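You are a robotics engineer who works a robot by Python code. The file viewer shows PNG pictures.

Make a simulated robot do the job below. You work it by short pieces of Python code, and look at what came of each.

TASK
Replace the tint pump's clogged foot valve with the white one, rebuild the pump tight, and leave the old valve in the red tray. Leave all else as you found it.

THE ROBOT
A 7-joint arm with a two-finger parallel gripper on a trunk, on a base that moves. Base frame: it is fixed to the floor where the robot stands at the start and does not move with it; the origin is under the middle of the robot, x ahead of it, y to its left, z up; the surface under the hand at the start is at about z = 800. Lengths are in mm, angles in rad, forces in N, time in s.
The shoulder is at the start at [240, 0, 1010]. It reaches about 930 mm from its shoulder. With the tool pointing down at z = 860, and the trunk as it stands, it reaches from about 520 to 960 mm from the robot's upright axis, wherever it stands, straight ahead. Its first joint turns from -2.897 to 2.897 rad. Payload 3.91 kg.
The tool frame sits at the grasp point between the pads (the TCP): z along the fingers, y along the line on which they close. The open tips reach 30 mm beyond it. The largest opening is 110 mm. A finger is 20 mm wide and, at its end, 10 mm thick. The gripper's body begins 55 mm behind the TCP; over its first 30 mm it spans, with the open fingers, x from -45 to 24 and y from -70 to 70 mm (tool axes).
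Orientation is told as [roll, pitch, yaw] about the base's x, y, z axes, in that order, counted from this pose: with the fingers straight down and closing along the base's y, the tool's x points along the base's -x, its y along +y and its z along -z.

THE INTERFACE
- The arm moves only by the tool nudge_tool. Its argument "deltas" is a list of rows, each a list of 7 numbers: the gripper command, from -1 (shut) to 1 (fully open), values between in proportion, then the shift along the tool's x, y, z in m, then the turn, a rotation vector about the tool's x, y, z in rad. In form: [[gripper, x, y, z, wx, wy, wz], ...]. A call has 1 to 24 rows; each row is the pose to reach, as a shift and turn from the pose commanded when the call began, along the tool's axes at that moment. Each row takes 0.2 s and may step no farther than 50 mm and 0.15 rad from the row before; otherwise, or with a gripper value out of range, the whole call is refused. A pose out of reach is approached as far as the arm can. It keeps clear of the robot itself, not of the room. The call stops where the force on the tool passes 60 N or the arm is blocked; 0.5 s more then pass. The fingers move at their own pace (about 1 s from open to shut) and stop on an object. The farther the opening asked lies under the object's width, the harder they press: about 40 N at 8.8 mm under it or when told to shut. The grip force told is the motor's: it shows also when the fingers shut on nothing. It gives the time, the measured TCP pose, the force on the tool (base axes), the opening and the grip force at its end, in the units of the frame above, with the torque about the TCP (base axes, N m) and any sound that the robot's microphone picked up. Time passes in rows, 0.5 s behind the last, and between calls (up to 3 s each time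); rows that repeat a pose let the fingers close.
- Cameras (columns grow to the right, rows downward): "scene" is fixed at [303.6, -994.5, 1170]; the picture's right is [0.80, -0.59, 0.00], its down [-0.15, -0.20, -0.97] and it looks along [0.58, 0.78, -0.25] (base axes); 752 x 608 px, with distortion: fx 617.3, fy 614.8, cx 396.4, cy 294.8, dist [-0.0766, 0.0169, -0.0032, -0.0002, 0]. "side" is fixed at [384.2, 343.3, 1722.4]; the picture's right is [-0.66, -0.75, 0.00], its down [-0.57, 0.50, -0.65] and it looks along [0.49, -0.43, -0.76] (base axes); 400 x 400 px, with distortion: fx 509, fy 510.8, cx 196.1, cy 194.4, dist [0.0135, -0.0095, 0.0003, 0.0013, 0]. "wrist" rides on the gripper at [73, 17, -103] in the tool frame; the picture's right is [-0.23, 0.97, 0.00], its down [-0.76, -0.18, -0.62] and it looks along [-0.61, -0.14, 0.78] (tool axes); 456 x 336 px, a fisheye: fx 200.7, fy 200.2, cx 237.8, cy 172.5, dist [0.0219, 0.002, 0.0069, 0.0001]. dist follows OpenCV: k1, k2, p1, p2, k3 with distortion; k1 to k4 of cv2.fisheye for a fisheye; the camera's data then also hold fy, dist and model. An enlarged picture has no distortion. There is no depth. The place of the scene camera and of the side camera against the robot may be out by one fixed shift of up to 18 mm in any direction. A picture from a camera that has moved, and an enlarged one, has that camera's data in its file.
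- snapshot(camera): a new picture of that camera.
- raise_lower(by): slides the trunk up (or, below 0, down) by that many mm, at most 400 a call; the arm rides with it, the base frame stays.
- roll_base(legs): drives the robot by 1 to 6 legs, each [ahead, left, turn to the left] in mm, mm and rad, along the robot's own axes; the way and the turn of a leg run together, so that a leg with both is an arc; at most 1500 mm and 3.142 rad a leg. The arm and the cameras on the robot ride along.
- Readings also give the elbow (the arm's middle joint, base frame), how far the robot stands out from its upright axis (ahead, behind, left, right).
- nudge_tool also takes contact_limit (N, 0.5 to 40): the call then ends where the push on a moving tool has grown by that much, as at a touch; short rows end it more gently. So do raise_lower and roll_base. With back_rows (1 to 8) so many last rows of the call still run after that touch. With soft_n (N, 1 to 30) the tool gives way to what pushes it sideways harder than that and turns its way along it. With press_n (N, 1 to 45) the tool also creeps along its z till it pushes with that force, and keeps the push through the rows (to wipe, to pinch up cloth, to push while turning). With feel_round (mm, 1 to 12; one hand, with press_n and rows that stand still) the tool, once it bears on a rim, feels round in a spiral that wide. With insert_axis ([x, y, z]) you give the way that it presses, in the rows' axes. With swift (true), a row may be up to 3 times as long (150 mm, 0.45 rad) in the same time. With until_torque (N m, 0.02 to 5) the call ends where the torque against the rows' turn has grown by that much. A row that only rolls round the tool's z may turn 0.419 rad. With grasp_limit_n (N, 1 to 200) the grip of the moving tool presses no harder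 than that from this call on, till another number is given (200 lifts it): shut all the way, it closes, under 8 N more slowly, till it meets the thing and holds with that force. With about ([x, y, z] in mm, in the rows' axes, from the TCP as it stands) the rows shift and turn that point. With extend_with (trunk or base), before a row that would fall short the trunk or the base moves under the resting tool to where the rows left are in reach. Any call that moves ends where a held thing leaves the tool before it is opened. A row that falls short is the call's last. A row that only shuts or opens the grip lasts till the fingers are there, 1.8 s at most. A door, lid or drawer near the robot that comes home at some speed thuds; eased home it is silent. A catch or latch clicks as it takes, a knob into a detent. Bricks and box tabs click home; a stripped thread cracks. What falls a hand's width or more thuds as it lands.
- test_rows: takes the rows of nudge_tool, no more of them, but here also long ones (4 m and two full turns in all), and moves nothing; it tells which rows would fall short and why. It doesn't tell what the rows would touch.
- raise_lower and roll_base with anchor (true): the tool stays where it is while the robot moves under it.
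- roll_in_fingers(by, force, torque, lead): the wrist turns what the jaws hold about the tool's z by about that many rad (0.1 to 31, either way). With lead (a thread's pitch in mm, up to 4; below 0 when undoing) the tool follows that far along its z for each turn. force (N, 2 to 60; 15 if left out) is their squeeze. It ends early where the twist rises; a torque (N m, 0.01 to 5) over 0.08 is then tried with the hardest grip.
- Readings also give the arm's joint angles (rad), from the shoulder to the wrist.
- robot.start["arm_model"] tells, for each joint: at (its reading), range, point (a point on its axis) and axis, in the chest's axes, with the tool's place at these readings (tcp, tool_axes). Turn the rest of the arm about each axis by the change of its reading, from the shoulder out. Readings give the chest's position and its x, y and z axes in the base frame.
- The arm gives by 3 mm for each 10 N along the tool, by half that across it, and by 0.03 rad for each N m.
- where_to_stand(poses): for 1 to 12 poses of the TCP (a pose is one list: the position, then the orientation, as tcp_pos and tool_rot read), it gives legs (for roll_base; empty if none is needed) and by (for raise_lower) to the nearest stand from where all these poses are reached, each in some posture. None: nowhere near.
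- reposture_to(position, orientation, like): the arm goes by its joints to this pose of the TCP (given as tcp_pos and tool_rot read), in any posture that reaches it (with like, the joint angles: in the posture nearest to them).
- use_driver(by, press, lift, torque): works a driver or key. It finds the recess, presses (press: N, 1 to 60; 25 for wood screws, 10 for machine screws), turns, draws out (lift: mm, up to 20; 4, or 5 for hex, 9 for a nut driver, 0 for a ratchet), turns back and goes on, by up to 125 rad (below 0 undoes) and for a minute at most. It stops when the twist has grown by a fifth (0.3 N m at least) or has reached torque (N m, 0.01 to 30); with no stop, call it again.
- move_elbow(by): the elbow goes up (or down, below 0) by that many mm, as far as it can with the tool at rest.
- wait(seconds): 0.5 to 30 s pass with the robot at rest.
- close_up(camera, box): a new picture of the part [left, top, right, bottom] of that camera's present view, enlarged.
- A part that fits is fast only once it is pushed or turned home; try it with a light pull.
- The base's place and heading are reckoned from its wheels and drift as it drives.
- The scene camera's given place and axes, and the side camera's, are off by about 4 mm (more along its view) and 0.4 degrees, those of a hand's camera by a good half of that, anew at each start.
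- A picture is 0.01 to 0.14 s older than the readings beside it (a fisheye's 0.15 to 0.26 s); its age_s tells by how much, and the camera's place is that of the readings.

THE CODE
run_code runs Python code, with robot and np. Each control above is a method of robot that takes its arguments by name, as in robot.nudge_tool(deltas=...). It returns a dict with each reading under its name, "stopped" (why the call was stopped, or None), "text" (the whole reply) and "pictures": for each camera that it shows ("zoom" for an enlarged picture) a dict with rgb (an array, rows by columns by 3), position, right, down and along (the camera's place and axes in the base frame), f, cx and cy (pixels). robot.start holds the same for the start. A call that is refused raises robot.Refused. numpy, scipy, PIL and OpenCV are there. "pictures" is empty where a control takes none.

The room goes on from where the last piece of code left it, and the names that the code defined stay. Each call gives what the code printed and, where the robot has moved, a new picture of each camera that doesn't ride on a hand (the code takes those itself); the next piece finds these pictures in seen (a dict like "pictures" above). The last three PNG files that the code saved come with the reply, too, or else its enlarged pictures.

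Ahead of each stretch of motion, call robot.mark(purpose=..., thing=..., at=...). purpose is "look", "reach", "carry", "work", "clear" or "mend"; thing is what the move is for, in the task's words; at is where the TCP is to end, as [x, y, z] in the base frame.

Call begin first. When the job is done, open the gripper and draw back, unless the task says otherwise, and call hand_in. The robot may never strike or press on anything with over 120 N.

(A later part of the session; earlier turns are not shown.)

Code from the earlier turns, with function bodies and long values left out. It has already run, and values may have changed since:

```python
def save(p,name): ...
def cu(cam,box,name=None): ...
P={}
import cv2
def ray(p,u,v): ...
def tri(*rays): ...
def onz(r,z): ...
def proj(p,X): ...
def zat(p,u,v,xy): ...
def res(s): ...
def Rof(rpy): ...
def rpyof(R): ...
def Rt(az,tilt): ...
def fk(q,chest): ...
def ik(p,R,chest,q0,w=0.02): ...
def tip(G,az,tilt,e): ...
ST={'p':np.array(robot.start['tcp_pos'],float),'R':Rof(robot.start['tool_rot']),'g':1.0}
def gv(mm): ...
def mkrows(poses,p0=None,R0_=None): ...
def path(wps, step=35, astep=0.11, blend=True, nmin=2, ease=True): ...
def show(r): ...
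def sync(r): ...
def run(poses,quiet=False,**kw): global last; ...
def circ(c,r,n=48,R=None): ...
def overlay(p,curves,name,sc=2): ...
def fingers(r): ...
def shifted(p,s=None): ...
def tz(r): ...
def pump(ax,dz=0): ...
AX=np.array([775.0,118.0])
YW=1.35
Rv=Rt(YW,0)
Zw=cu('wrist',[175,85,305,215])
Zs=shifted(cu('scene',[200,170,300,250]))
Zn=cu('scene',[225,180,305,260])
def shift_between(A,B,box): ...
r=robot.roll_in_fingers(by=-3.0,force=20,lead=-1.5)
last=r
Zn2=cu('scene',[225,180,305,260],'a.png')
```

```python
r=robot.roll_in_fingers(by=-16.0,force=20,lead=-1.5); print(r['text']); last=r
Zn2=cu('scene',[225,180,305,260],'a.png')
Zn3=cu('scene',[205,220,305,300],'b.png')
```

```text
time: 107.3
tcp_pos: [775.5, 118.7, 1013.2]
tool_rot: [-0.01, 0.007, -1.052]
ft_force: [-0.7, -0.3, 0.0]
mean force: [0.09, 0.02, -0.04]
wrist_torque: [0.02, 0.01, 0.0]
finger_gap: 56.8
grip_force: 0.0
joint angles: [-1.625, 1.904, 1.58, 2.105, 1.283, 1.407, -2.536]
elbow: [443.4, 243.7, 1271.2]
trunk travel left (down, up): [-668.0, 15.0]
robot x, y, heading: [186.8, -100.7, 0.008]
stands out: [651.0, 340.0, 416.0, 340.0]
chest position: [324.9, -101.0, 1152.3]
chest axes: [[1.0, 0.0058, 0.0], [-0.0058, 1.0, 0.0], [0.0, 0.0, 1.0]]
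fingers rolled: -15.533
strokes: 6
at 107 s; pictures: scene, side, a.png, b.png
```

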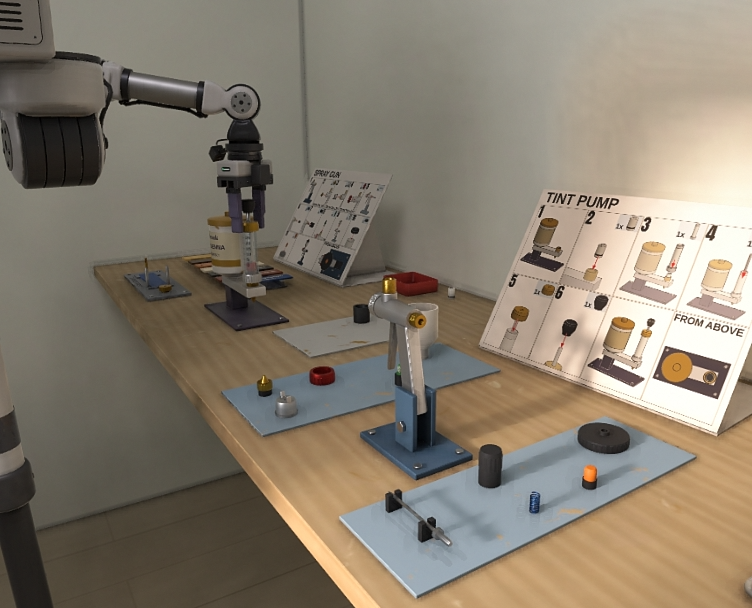

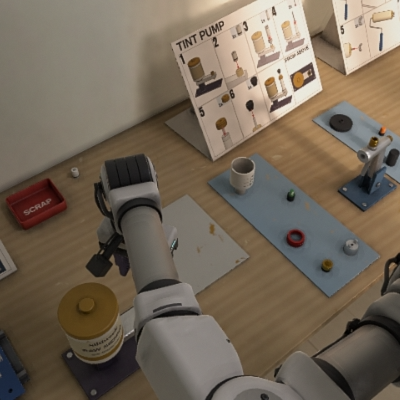

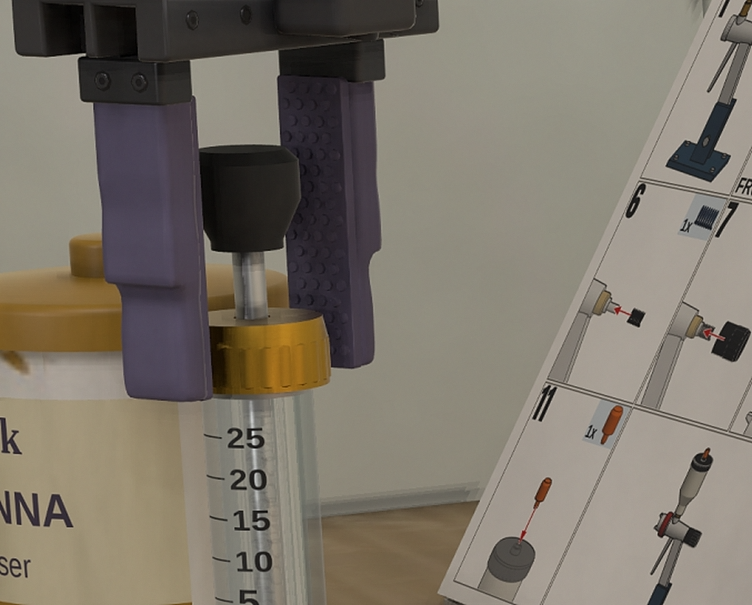

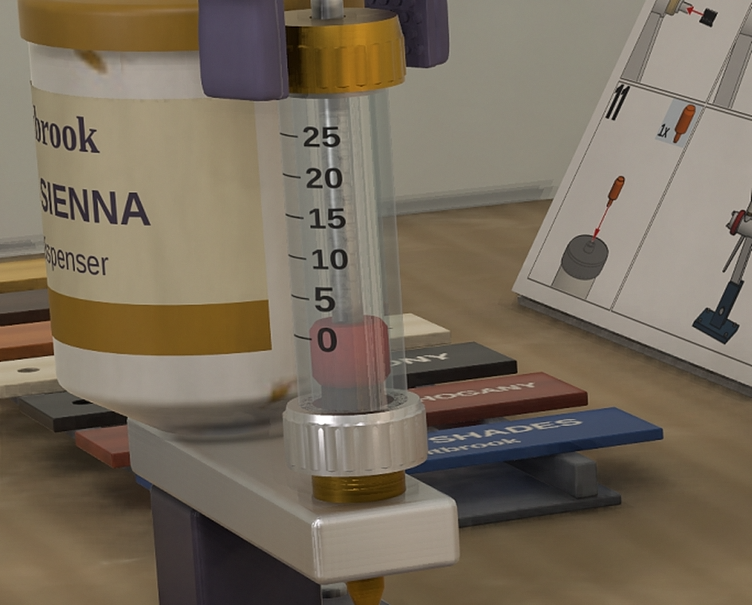

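```python
r=robot.roll_in_fingers(by=-16.0,force=20,lead=-1.5); print(r['text']); last=r
Zn2=cu('scene',[225,180,305,260],'a.png')
Zn3=cu('scene',[205,220,305,300],'b.png')
```

```text
time: 177.9
tcp_pos: [775.0, 119.0, 1015.9]
tool_rot: [0.0, 0.001, -1.049]
ft_force: [0.1, 0.3, -0.3]
mean force: [-0.03, -0.05, -0.23]
wrist_torque: [-0.05, 0.02, -0.02]
finger_gap: 56.6
grip_force: 0.1
joint angles: [-1.634, 1.878, 1.546, 2.107, 1.293, 1.436, -2.545]
elbow: [436.2, 247.7, 1261.2]
trunk travel left (down, up): [-665.0, 17.0]
robot x, y, heading: [186.8, -100.7, 0.008]
stands out: [650.0, 340.0, 418.0, 340.0]
chest position: [326.1, -100.5, 1150.2]
chest axes: [[1.0, 0.0058, 0.0], [-0.0058, 1.0, 0.0], [0.0, 0.0, 1.0]]
fingers rolled: -13.614
strokes: 6
at 178 s; pictures: scene, side, a.png, b.png
```

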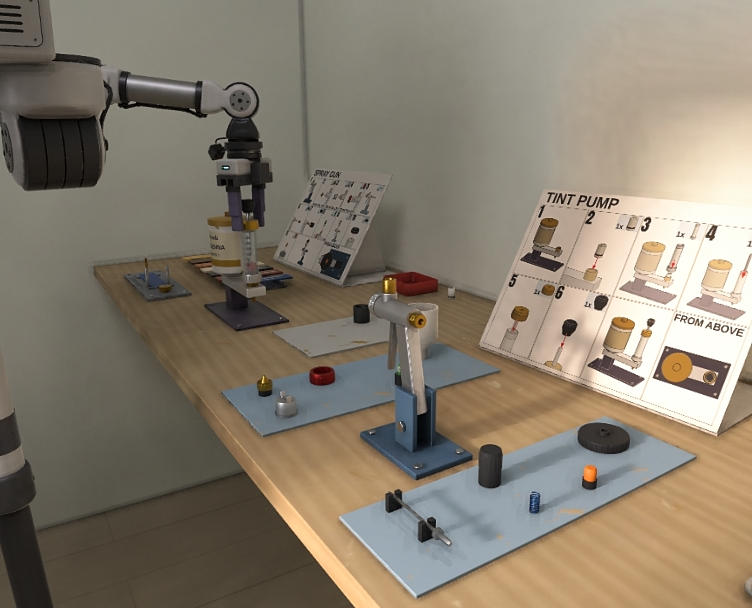

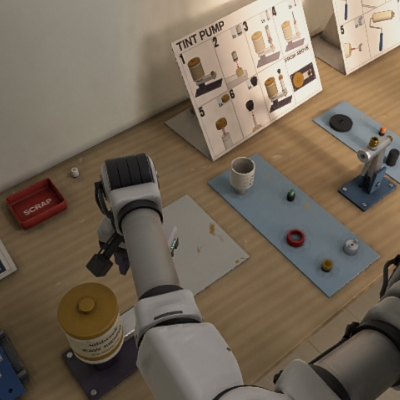

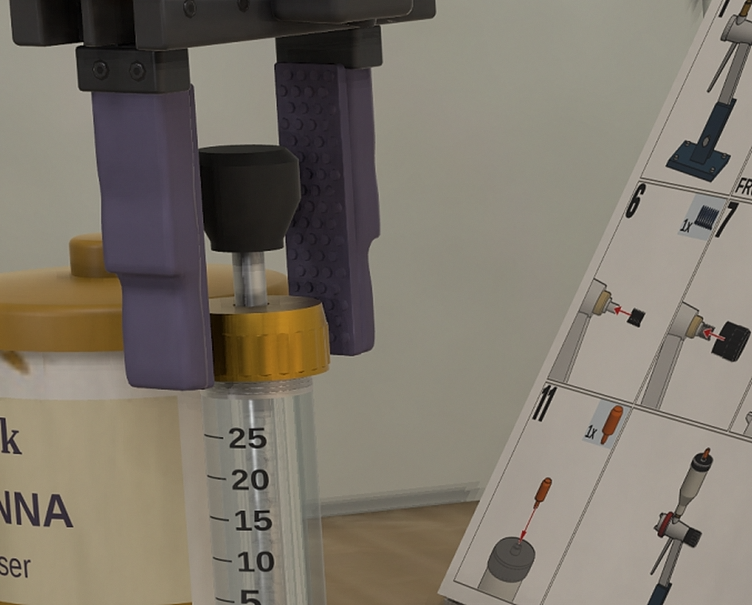

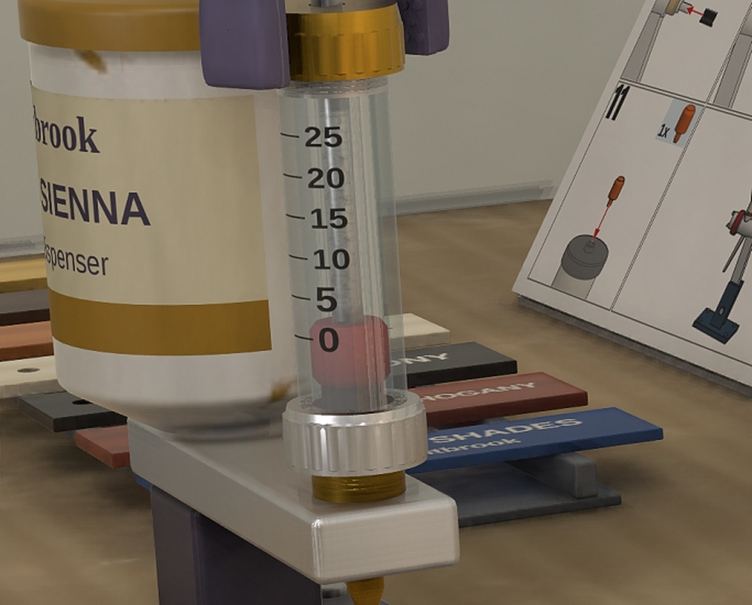

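```python
sync(last); ST['g']=gv(56.6)
AX=np.array([775.2,118.8])
robot.mark(purpose='reach',thing='pump knob',at=[775,119,1053])
YK=-1.45
r=run(path([([*AX,1053],Rt(YK,0),gv(42))],step=14,astep=0.12),quiet=True); show(r)
r=run([(ST['p'],ST['R'],-1)],quiet=True); show(r)
robot.mark(purpose='work',thing='pump knob: pull off',at=[775,119,1068])
p=ST['p'].copy()
r=run([(p+[0,0,d],ST['R'],-1) for d in (3,6,9,12,15)],contact_limit=25,quiet=True); show(r)
Zn3=cu('scene',[190,185,320,300],'b.png')
```

```text
{'time': 179.4, 'stopped': None, 'tcp_pos': [775.2, 120.2, 1053.3], 'tool_rot': [0.003, 0.002, -1.447], 'ft_force': [0.1, 0.4, -0.2], 'wrist_torque': [-0.01, 0.02, -0.03], 'finger_gap': 42.8, 'grip_force': 0.1, 'joint angles': [-1.642, 1.878, 1.449, 2.082, 1.244, 1.524, -2.14], 'elbow': [435.5, 243.9, 1261.2]}
{'time': 180.6, 'stopped': None, 'tcp_pos': [775.2, 120.1, 1053.3], 'tool_rot': [0.003, 0.0, -1.447], 'ft_force': [0.0, 0.1, 0.1], 'wrist_torque': [-0.05, 0.0, -0.01], 'finger_gap': 26.4, 'grip_force': 39.6, 'joint angles': [-1.642, 1.878, 1.449, 2.082, 1.244, 1.524, -2.14], 'elbow': [435.5, 243.9, 1261.2]}
{'time': 182.0, 'stopped': None, 'tcp_pos': [774.9, 119.4, 1066.8], 'tool_rot': [0.003, 0.002, -1.447], 'ft_force': [-0.2, 0.6, -0.5], 'wrist_torque': [0.03, -0.02, 0.0], 'finger_gap': 26.4, 'grip_force': 40.0, 'joint angles': [-1.644, 1.895, 1.421, 2.07, 1.218, 1.541, -2.135], 'elbow': [435.4, 240.6, 1269.0]}
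at 182 s; pictures: scene, side, b.png
```

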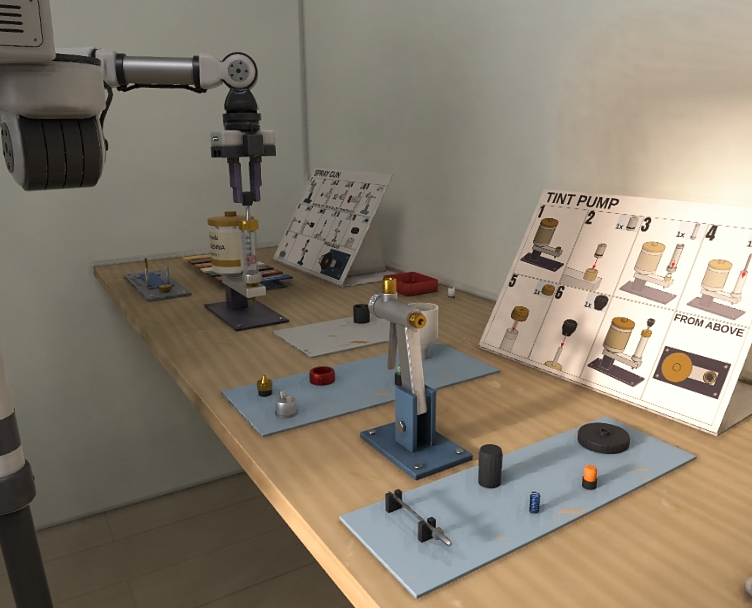

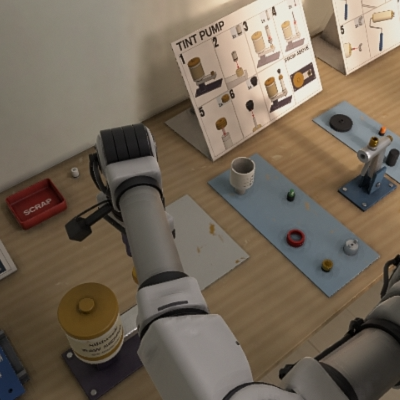

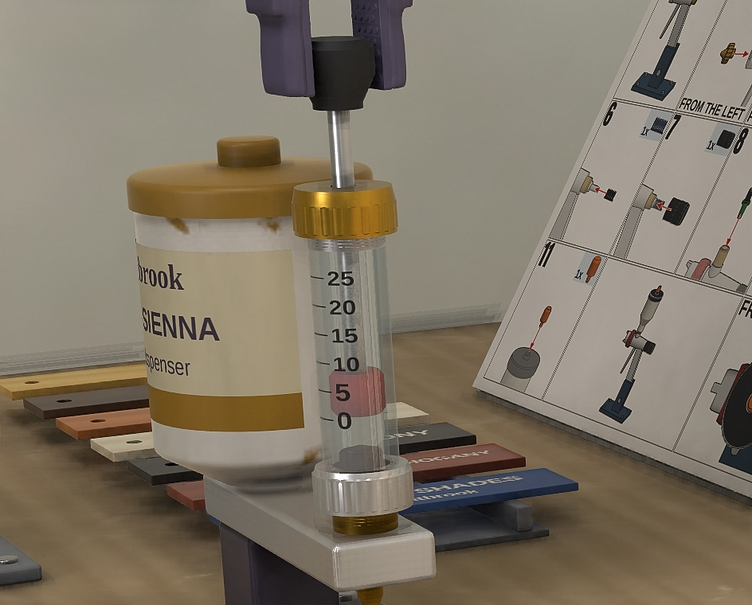

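```python
robot.mark(purpose='reach',thing='pump cap',at=[775,119,1015])
Rk=ST['R']
r=run([(p+[0,0,d],Rk,-1) for d in (9,3,0)],quiet=True); show(r)
r=run([(p,Rk,gv(50))],quiet=True)
r=run(path([([775.2,118.3,1015],Rt(YK-0.9,0),gv(46))],step=14,astep=0.125),quiet=True); show(r)
robot.mark(purpose='work',thing='pump cap: unscrew',at=[775,119,1019])
r=robot.roll_in_fingers(by=-12.0,force=15,lead=-1.5); print(r['text']); last=r
Zn2=cu('scene',[225,180,305,260],'a.png')
Zn3=cu('scene',[205,220,305,300],'b.png')
```

```text
{'time': 183.0, 'stopped': None, 'tcp_pos': [775.7, 119.2, 1052.9], 'tool_rot': [0.003, 0.002, -1.447], 'ft_force': [-0.4, 0.0, -1.0], 'wrist_torque': [0.0, 0.01, 0.01], 'finger_gap': 26.4, 'grip_force': 40.3, 'joint angles': [-1.641, 1.881, 1.449, 2.082, 1.243, 1.522, -2.142], 'elbow': [435.3, 243.2, 1263.2]}
{'time': 186.5, 'stopped': None, 'tcp_pos': [775.6, 116.5, 1015.4], 'tool_rot': [-0.001, -0.002, -2.349], 'ft_force': [-0.1, -0.3, -0.1], 'wrist_torque': [-0.02, 0.03, 0.0], 'finger_gap': 46.6, 'grip_force': 0.1, 'joint angles': [-1.623, 1.744, 1.482, 2.11, 1.375, 1.559, -1.283], 'elbow': [441.6, 257.2, 1217.0]}
time: 218.8
tcp_pos: [773.9, 120.4, 1021.5]
tool_rot: [-0.002, 0.0, -0.955]
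ft_force: [-0.4, 0.0, -0.9]
wrist_torque: [-0.02, -0.01, -0.02]
finger_gap: 37.2
grip_force: 11.7
joint angles: [-1.606, 1.614, 1.395, 2.103, 1.44, 1.7, -2.69]
elbow: [444.2, 262.0, 1175.9]
trunk travel left (down, up): [-669.0, 13.0]
robot x, y, heading: [186.8, -100.7, 0.008]
stands out: [650.0, 340.0, 426.0, 340.0]
chest position: [325.8, -100.1, 1152.9]
chest axes: [[1.0, 0.0058, -0.0001], [-0.0058, 1.0, 0.0], [0.0001, 0.0, 1.0]]
fingers rolled: -7.679
strokes: 3
stopped: it has come off its thread and is still held
at 219 s; pictures: scene, side, a.png, b.png
```

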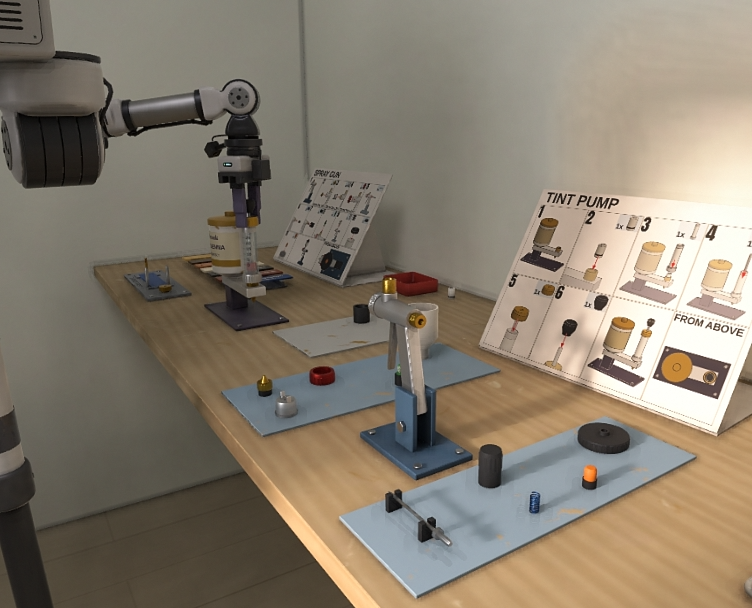

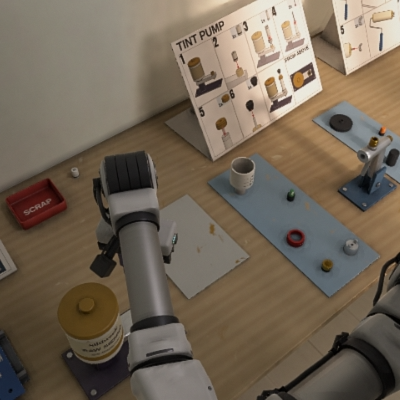

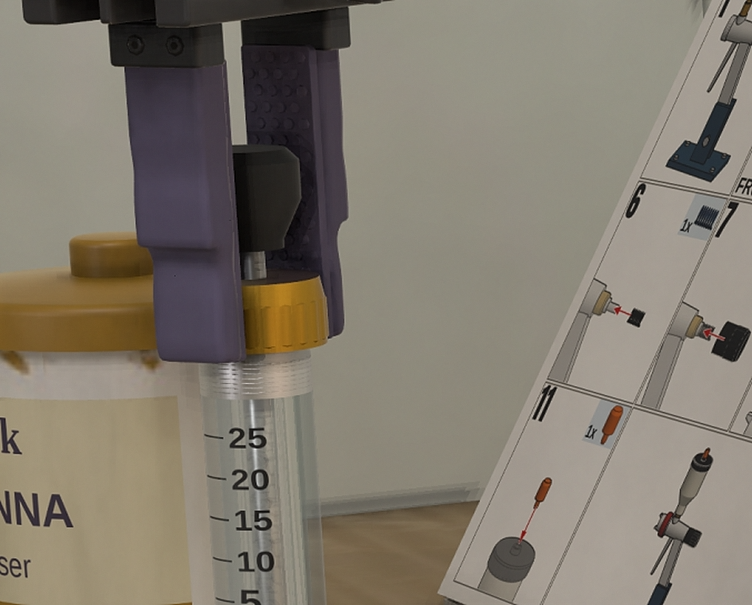

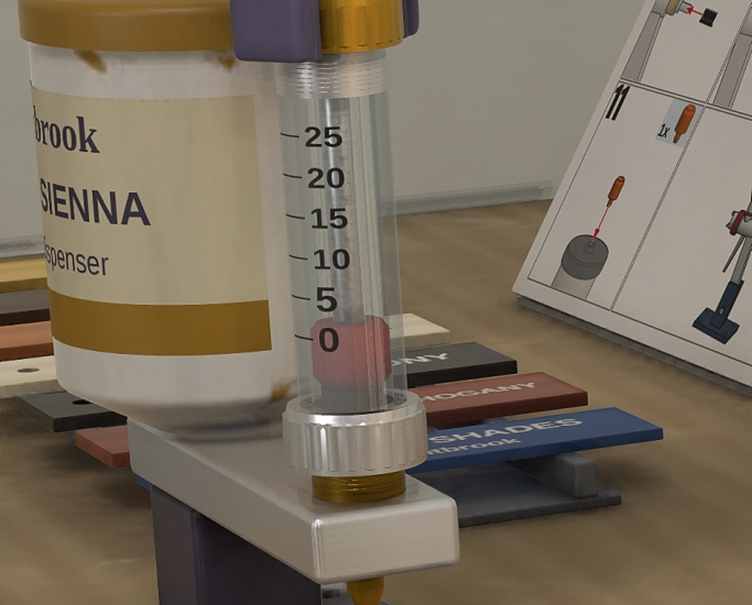

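```python
sync(last); ST['g']=-1
robot.mark(purpose='reach',thing='pump knob, with piston and cap',at=[775,119,1053])
p=ST['p'].copy(); R=ST['R']
r=run([(p+[0.5,-0.5,-2.5],R,-1),(p+[0.8,-0.8,-4.8],R,-1)],quiet=True,grasp_limit_n=15); show(r)
r=run([(ST['p'],R,gv(48))],quiet=True,grasp_limit_n=200)
YK=-1.45
r=run(path([([775.0,119.0,1053],Rt(YK,0),gv(44))],step=14,astep=0.12),quiet=True); show(r)
r=run([(ST['p'],ST['R'],-1)],quiet=True); show(r)
W=robot.snapshot(camera='wrist')['pictures']['wrist']; save(W,'a.png'); print(proj(W,[[937,-21,836]]))
Zn2=cu('scene',[190,185,320,300],'b.png')
ps=[([775,119,1170],Rt(YK,0),-1),([937,-21,1100],Rt(YK-1.2,0),-1),([937,-21,953],Rt(YK-1.6,0),-1)]
print(robot.test_rows(deltas=mkrows(ps))['text'])
```

```text
{'time': 219.6, 'stopped': None, 'tcp_pos': [775.5, 118.2, 1016.5], 'tool_rot': [-0.004, 0.0, -0.955], 'ft_force': [-2.0, -0.4, -0.6], 'wrist_torque': [-0.02, 0.08, -0.05], 'finger_gap': 37.2, 'grip_force': 12.6, 'joint angles': [-1.604, 1.611, 1.405, 2.103, 1.449, 1.696, -2.691], 'elbow': [446.5, 259.5, 1174.7]}
{'time': 222.1, 'stopped': None, 'tcp_pos': [774.5, 117.3, 1052.9], 'tool_rot': [-0.002, -0.001, -1.451], 'ft_force': [-0.5, -1.3, 0.2], 'wrist_torque': [-0.01, 0.02, -0.02], 'finger_gap': 44.8, 'grip_force': 0.1, 'joint angles': [-1.604, 1.682, 1.347, 2.084, 1.361, 1.709, -2.192], 'elbow': [446.8, 257.8, 1198.9]}
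{'time': 223.3, 'stopped': None, 'tcp_pos': [774.7, 117.2, 1052.8], 'tool_rot': [-0.002, 0.001, -1.451], 'ft_force': [0.5, 0.2, 0.0], 'wrist_torque': [-0.01, 0.01, 0.0], 'finger_gap': 26.7, 'grip_force': 40.0, 'joint angles': [-1.602, 1.682, 1.347, 2.084, 1.36, 1.709, -2.192], 'elbow': [446.8, 257.8, 1198.9]}
[[326.58723    149.10114115]]
every row is in reach
at 223 s; pictures: scene, side, a.png, b.png
```

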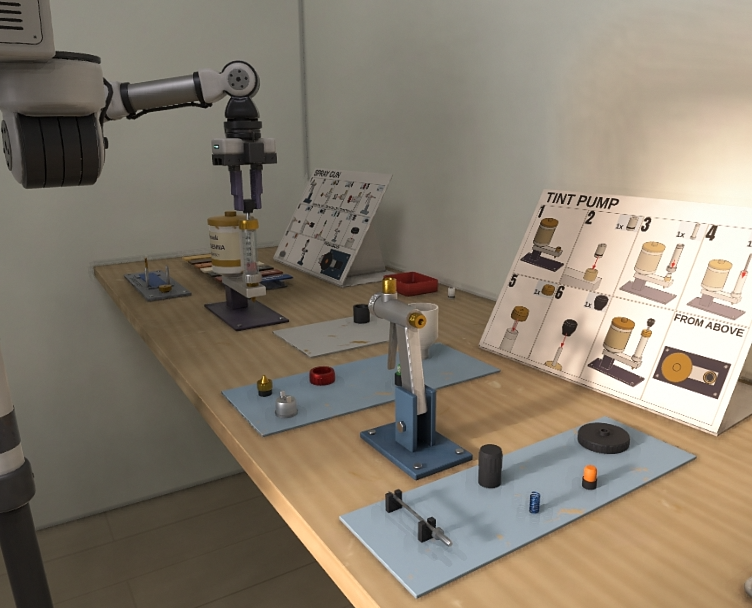

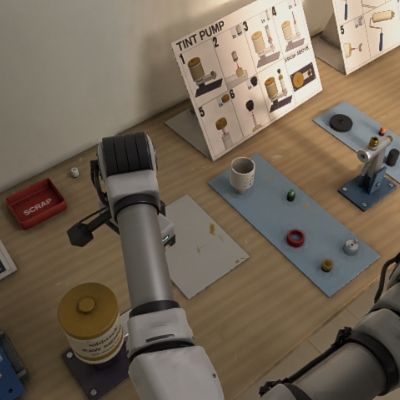

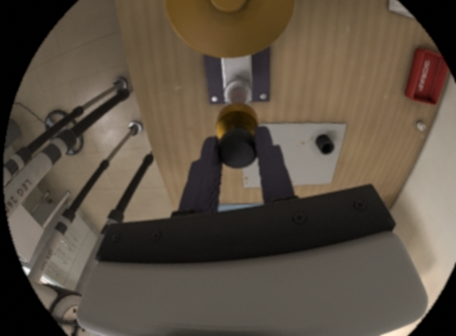

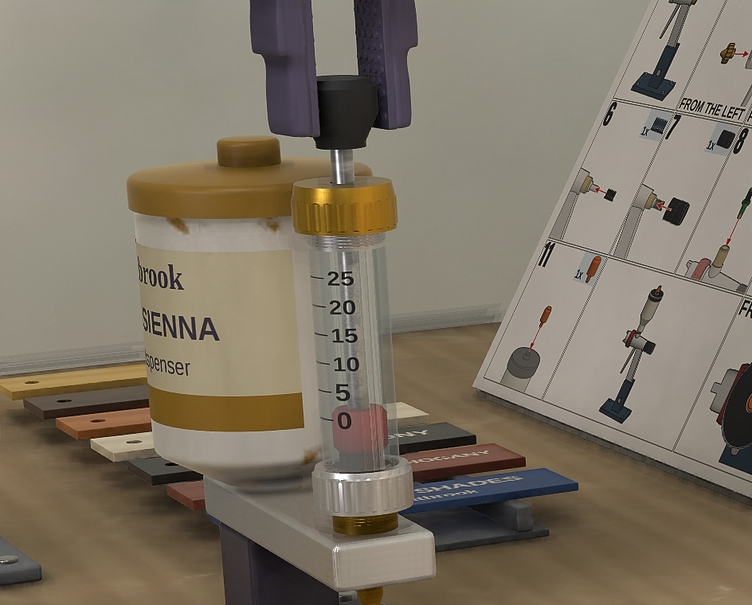

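```python
HO=np.array([937.5,-21.0])
Zh=cu('wrist',[295,115,355,175]); overlay(Zh,[circ([*HO,836],16),circ([*HO,836],12.3),circ([*HO,804],16)],'c.png',1)
robot.mark(purpose='carry',thing='piston with knob and cap, to the holder',at=[937,-21,953])
p=ST['p'].copy(); R=ST['R']
r=run([(p+[0,0,d],R,-1) for d in (10,25,42,58,70)],quiet=True); show(r)
r=run([(p+[0,0,d],R,-1) for d in (80,90,100,110,120)],contact_limit=8,quiet=True); show(r)
Zn2=cu('scene',[200,140,320,260],'b.png')
Zw=cu('wrist',[195,85,285,175],'a.png')
```

```text
{'time': 224.7, 'stopped': None, 'tcp_pos': [774.5, 117.0, 1122.7], 'tool_rot': [-0.002, 0.001, -1.451], 'ft_force': [-0.3, -0.6, -0.3], 'wrist_torque': [-0.01, 0.04, -0.01], 'finger_gap': 26.7, 'grip_force': 39.9, 'joint angles': [-1.606, 1.824, 1.255, 2.009, 1.203, 1.738, -2.159], 'elbow': [447.6, 244.9, 1256.7]}
time: 226.0
tcp_pos: [775.9, 118.5, 1129.6]
tool_rot: [-0.002, 0.001, -1.451]
ft_force: [-0.3, -0.4, 0.0]
wrist_torque: [-0.02, -0.02, 0.0]
finger_gap: 26.7
grip_force: 39.8
joint angles: [-1.607, 1.834, 1.244, 1.998, 1.19, 1.747, -2.152]
elbow: [443.0, 245.1, 1260.2]
joints allow a turn about the tool's z of: [5.236, -0.873]
trunk travel left (down, up): [-670.0, 13.0]
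robot x, y, heading: [186.8, -100.6, 0.008]
stands out: [648.0, 340.0, 418.0, 340.0]
chest position: [326.9, -100.3, 1153.7]
chest axes: [[1.0, 0.0058, 0.0001], [-0.0058, 1.0, 0.0001], [-0.0001, -0.0001, 1.0]]
heard: pop
stopped in row 2: the force on the tool changed by as much as was asked; the commanded pose now lies on the row's line, as far along as the tool got
{'time': 226.0, 'stopped': "stopped in row 2: the force on the tool changed by as much as was asked; the commanded pose now lies on the row's line, as far along as the tool got", 'tcp_pos': [775.9, 118.5, 1129.6], 'tool_rot': [-0.002, 0.001, -1.451], 'ft_force': [-0.3, -0.4, 0.0], 'wrist_torque': [-0.02, -0.02, 0.0], 'finger_gap': 26.7, 'grip_force': 39.8, 'joint angles': [-1.607, 1.834, 1.244, 1.998, 1.19, 1.747, -2.152], 'elbow': [443.0, 245.1, 1260.2]}
at 226 s; pictures: scene, side, c.png, b.png, a.png
```

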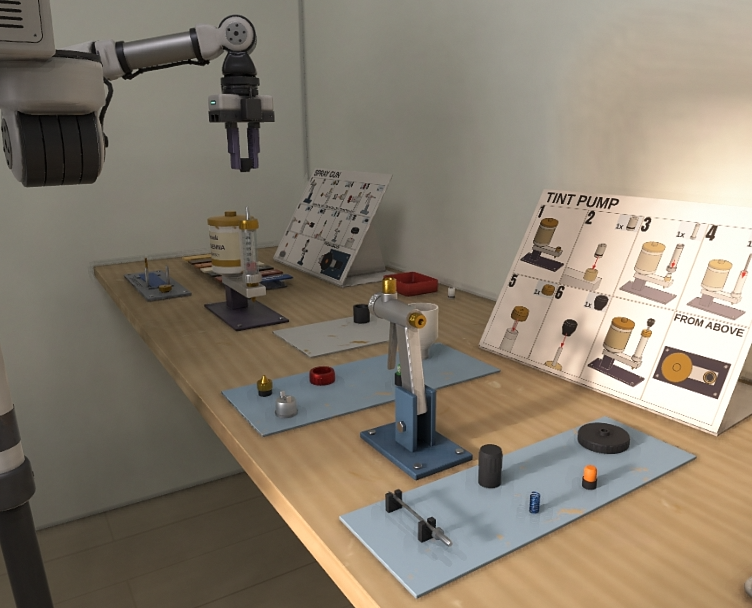

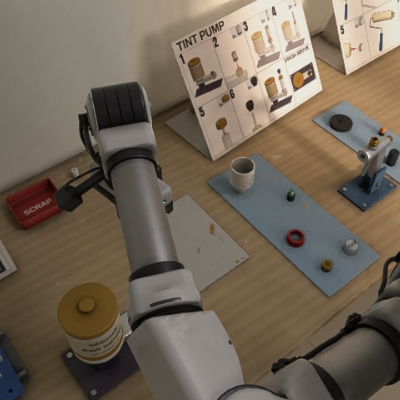

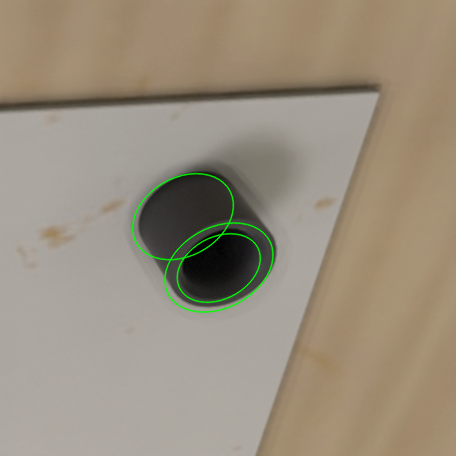

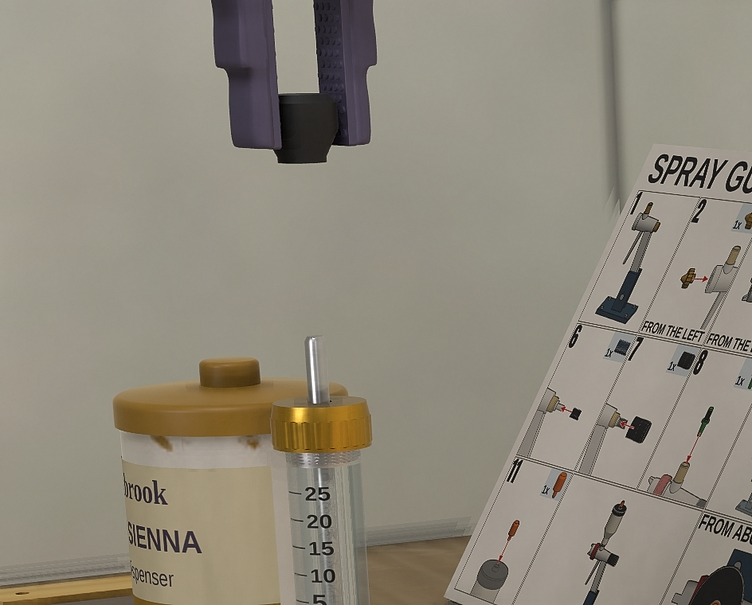

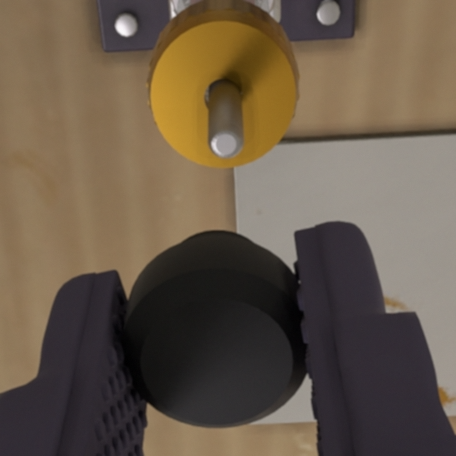

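```python
KN=np.array([805.,-25.]); YKN=-2.9
robot.mark(purpose='carry',thing='pump knob, to the mat',at=[805,-25,840])
r=run(path([([788,45,1085],Rt(-1.9,0),-1),([803,-18,960],Rt(-2.55,0),-1),([*KN,847],Rt(YKN,0),-1)],step=38,astep=0.13),quiet=True); show(r)
r=run([([*KN,z],ST['R'],-1) for z in (844,841,838,835)],contact_limit=2.5,quiet=True)
Zn2=cu('scene',[240,270,340,360],'b.png')
```

```text
{'time': 229.2, 'stopped': None, 'tcp_pos': [806.6, -23.3, 848.5], 'tool_rot': [0.002, 0.002, -2.902], 'ft_force': [-0.3, -0.3, -0.4], 'wrist_torque': [-0.01, -0.02, -0.01], 'finger_gap': 26.7, 'grip_force': 40.1, 'joint angles': [-1.281, 1.485, 1.808, 2.168, 1.777, 1.422, -1.148], 'elbow': [562.2, 231.5, 1117.3]}
time: 230.7
tcp_pos: [806.0, -26.1, 839.7]
tool_rot: [0.002, 0.002, -2.9]
ft_force: [-0.5, -0.2, 0.0]
wrist_torque: [-0.03, 0.02, 0.02]
finger_gap: 26.7
grip_force: 39.4
joint angles: [-1.274, 1.475, 1.827, 2.161, 1.796, 1.41, -1.152]
elbow: [560.2, 234.5, 1110.1]
joints allow a turn about the tool's z of: [4.189, -1.92]
trunk travel left (down, up): [-667.0, 15.0]
robot x, y, heading: [186.8, -100.7, 0.008]
stands out: [721.0, 340.0, 399.0, 340.0]
chest position: [325.0, -100.2, 1152.7]
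chest axes: [[1.0, 0.0058, 0.0001], [-0.0058, 1.0, 0.0], [-0.0001, 0.0, 1.0]]
stopped in row 4: the force on the tool changed by as much as was asked; the commanded pose now lies on the row's line, as far along as the tool got
at 231 s; pictures: scene, side, b.png
```

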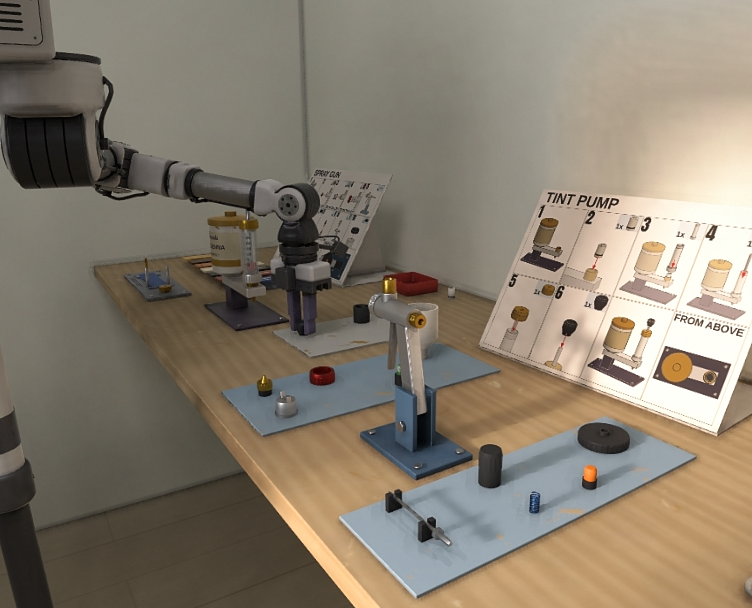

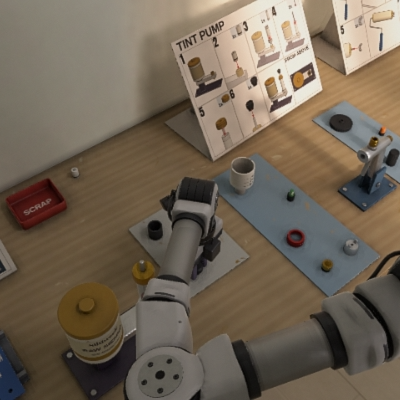

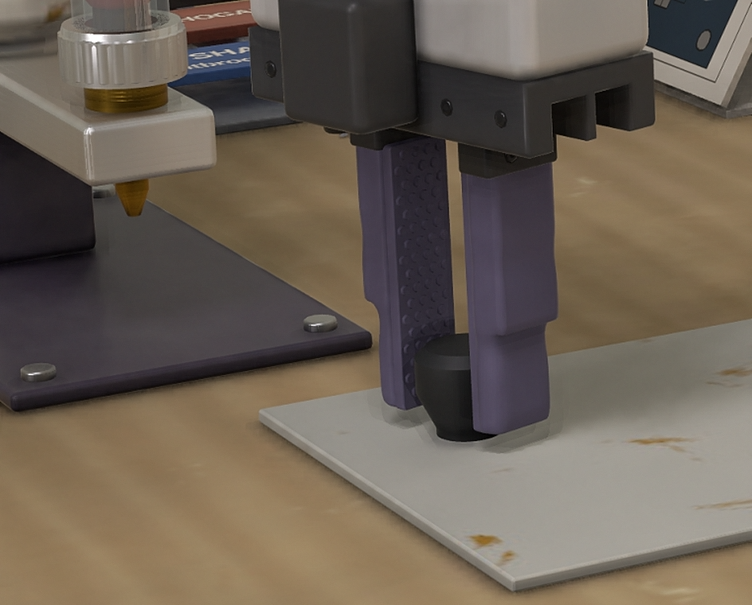

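```python
KNP=(np.array(last['tcp_pos']),Rof(last['tool_rot']))
robot.mark(purpose='clear',thing='pump knob',at=[806,-26,900])
r=run([(ST['p'],ST['R'],gv(44))],quiet=True)
robot.mark(purpose='reach',thing='pump cap',at=[775,119,1020])
YC=-4.6
r=run(path([([805,-25,900],Rt(-3.0,0),gv(48)),([797,5,1020],Rt(-3.6,0),gv(52)),([779,95,1072],Rt(-4.2,0),gv(52)),([775,118.6,1055],Rt(-4.5,0),gv(52)),([775,118.6,1020],Rt(YC,0),gv(48))],step=36,astep=0.12),quiet=True); show(r)
Zw=cu('wrist',[175,85,305,215])
overlay(Zw,[circ([*AX,987],18.4),circ([*AX,1002.5],17),circ([*AX,1028],3.5)]+fingers(last),'a.png')
Zn2=cu('scene',[200,170,330,345],'b.png')
```

```text
{'time': 235.7, 'stopped': None, 'tcp_pos': [776.6, 117.6, 1019.8], 'tool_rot': [0.003, 0.002, 1.684], 'ft_force': [0.1, 0.4, 0.3], 'wrist_torque': [0.03, -0.01, 0.0], 'finger_gap': 47.3, 'grip_force': 0.0, 'joint angles': [-1.609, 1.653, 1.421, 2.101, 1.421, 1.658, 0.956], 'elbow': [445.0, 258.7, 1186.5]}
at 236 s; pictures: scene, side, a.png, b.png
```

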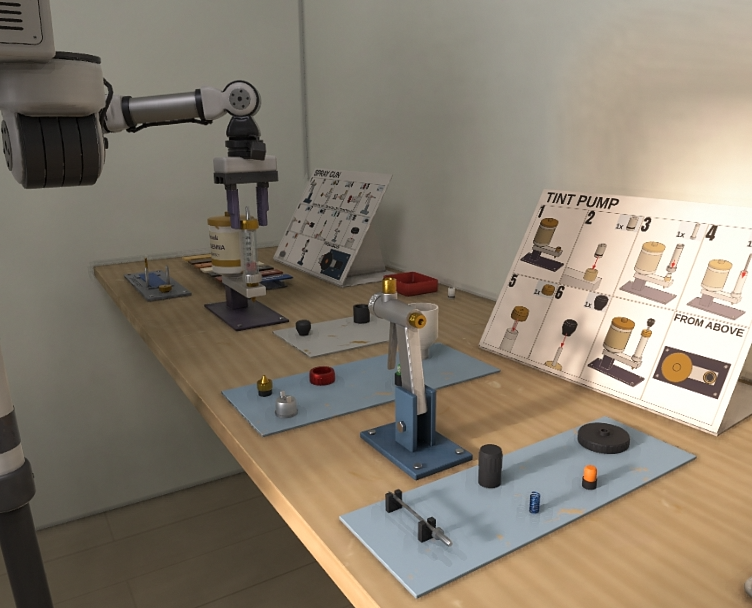

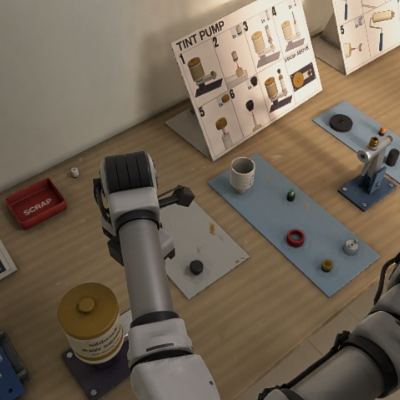

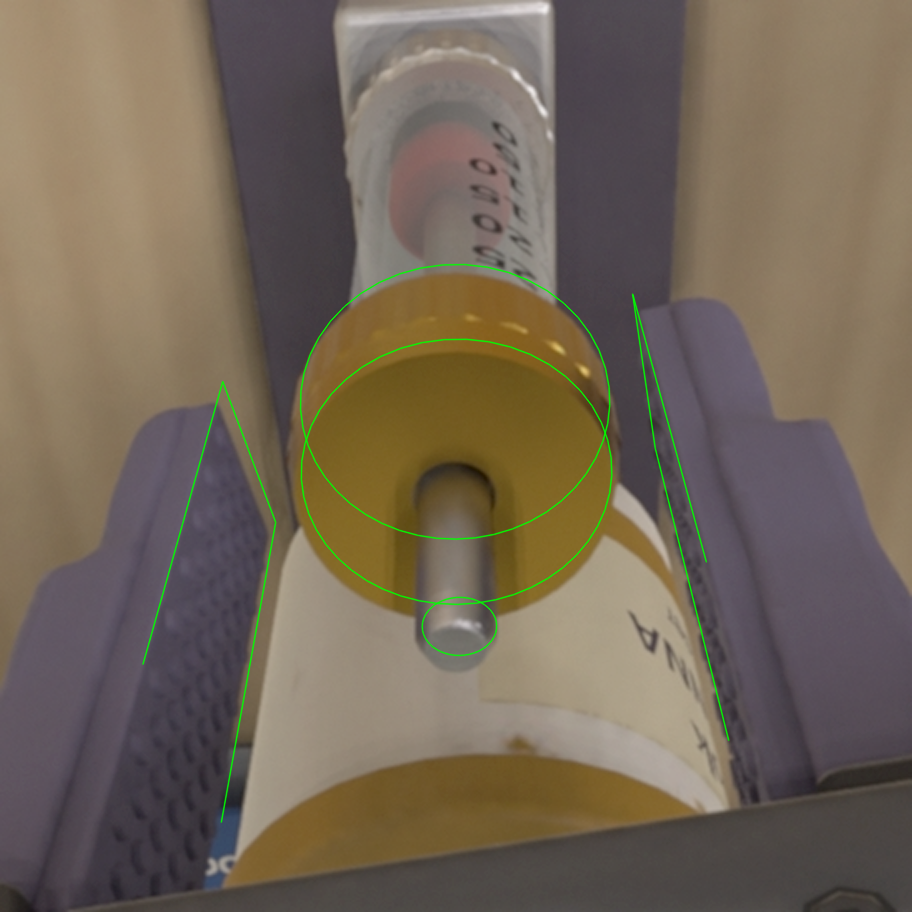

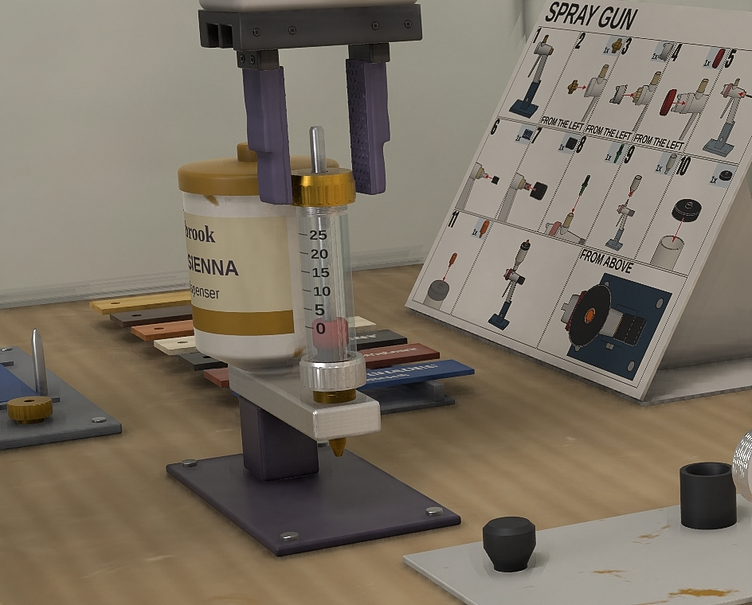

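```python
p=ST['p'].copy()
r=run([(p,ST['R'],-1)],quiet=True); show(r)
robot.mark(purpose='work',thing='pump cap: unscrew and lift off',at=[775,119,1032])
r=run([(p+[0,0,0.2*i],Rt(YC+0.14*i,0),-1) for i in range(1,12)],quiet=True); show(r)
p=ST['p'].copy()
r=run([(p+[0,0,d],ST['R'],-1) for d in (3,7,12)],contact_limit=6,quiet=True); show(r)
Zn2=cu('scene',[225,180,305,260],'a.png')
```

```text
{'time': 236.7, 'stopped': None, 'tcp_pos': [776.2, 117.6, 1019.2], 'tool_rot': [0.005, 0.0, 1.684], 'ft_force': [-3.2, -0.3, -0.2], 'wrist_torque': [-0.04, 0.26, -0.02], 'finger_gap': 36.6, 'grip_force': 39.9, 'joint angles': [-1.611, 1.655, 1.421, 2.105, 1.421, 1.66, 0.956], 'elbow': [446.4, 259.9, 1186.5]}
{'time': 239.3, 'stopped': None, 'tcp_pos': [773.6, 116.8, 1022.3], 'tool_rot': [0.0, -0.002, -3.056], 'ft_force': [1.0, 0.1, -0.6], 'wrist_torque': [-0.02, -0.01, 0.03], 'finger_gap': 36.3, 'grip_force': 39.8, 'joint angles': [-1.627, 1.772, 1.478, 2.105, 1.351, 1.548, -0.565], 'elbow': [441.3, 253.1, 1227.7]}
{'time': 240.3, 'stopped': None, 'tcp_pos': [775.2, 117.3, 1034.7], 'tool_rot': [0.002, -0.002, -3.059], 'ft_force': [1.2, -0.3, -0.7], 'wrist_torque': [-0.03, -0.02, -0.02], 'finger_gap': 36.4, 'grip_force': 0.1, 'joint angles': [-1.627, 1.785, 1.454, 2.096, 1.325, 1.564, -0.557], 'elbow': [439.1, 254.1, 1235.2]}
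at 241 s; pictures: scene, side, a.png
```

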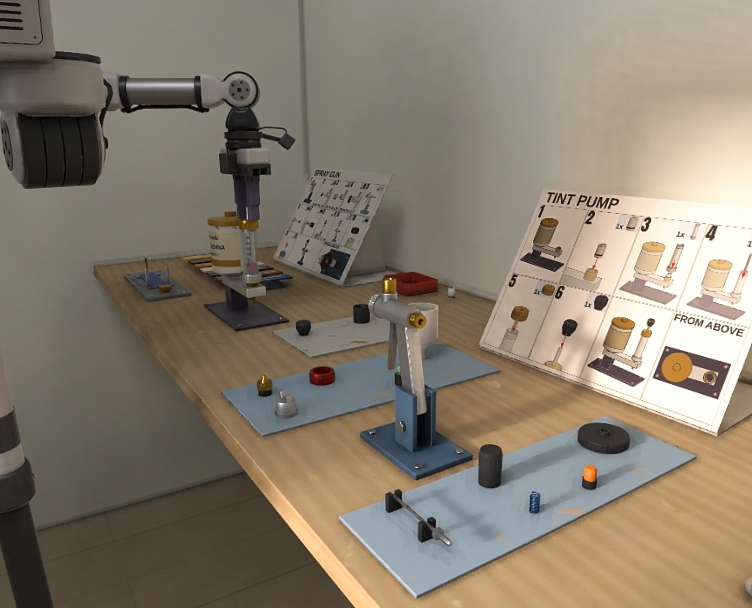

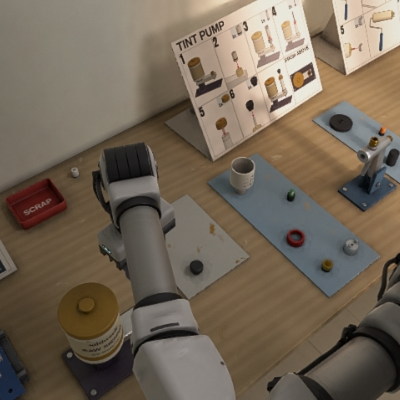

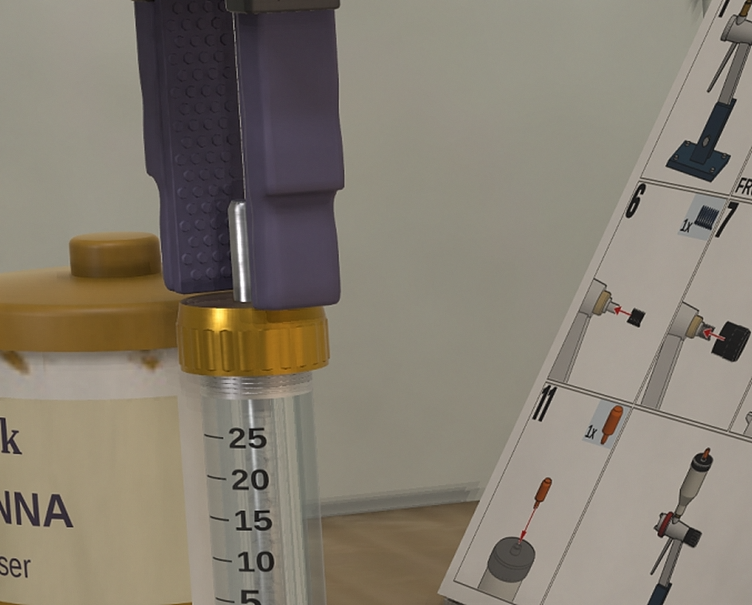

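```python
print(last['text']); print(ST['g'])
Zw=cu('wrist',[175,85,305,215],'a.png')
Zn3=cu('scene',[205,200,305,300],'b.png')
```

```text
time: 240.3
tcp_pos: [775.2, 117.3, 1034.7]
tool_rot: [0.002, -0.002, -3.059]
ft_force: [1.2, -0.3, -0.7]
wrist_torque: [-0.03, -0.02, -0.02]
finger_gap: 36.4
grip_force: 0.1
joint angles: [-1.627, 1.785, 1.454, 2.096, 1.325, 1.564, -0.557]
elbow: [439.1, 254.1, 1235.2]
joints allow a turn about the tool's z of: [3.491, -1.571]
trunk travel left (down, up): [-667.0, 15.0]
robot x, y, heading: [186.8, -100.7, 0.008]
stands out: [692.0, 340.0, 424.0, 340.0]
chest position: [326.6, -100.1, 1152.5]
chest axes: [[1.0, 0.0058, 0.0], [-0.0058, 1.0, 0.0], [0.0, 0.0, 1.0]]
-1
at 241 s; pictures: a.png, b.png
```

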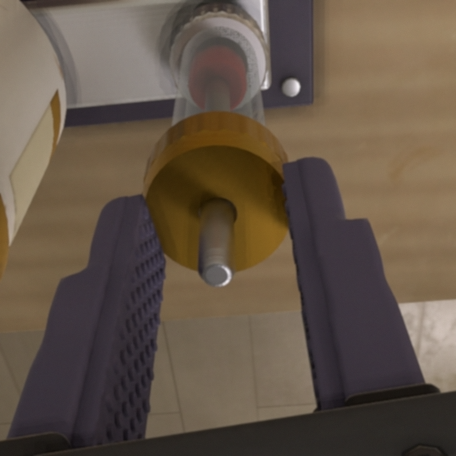

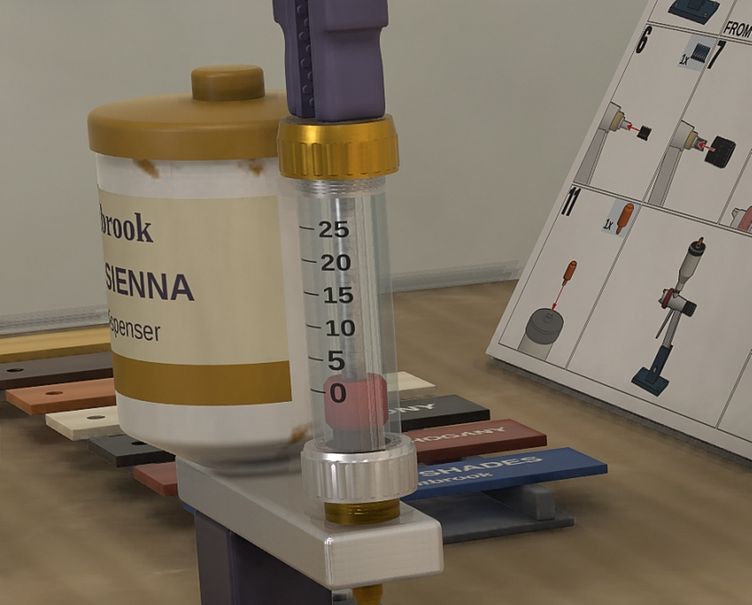

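```python
r=robot.snapshot(camera='wrist'); print(r['text'])
Zw=cu('wrist',[175,85,305,215],'a.png')
Zn2=cu('scene',[225,195,285,255],'b.png')
```

```text
taken
at 241 s; pictures: a.png, b.png
```

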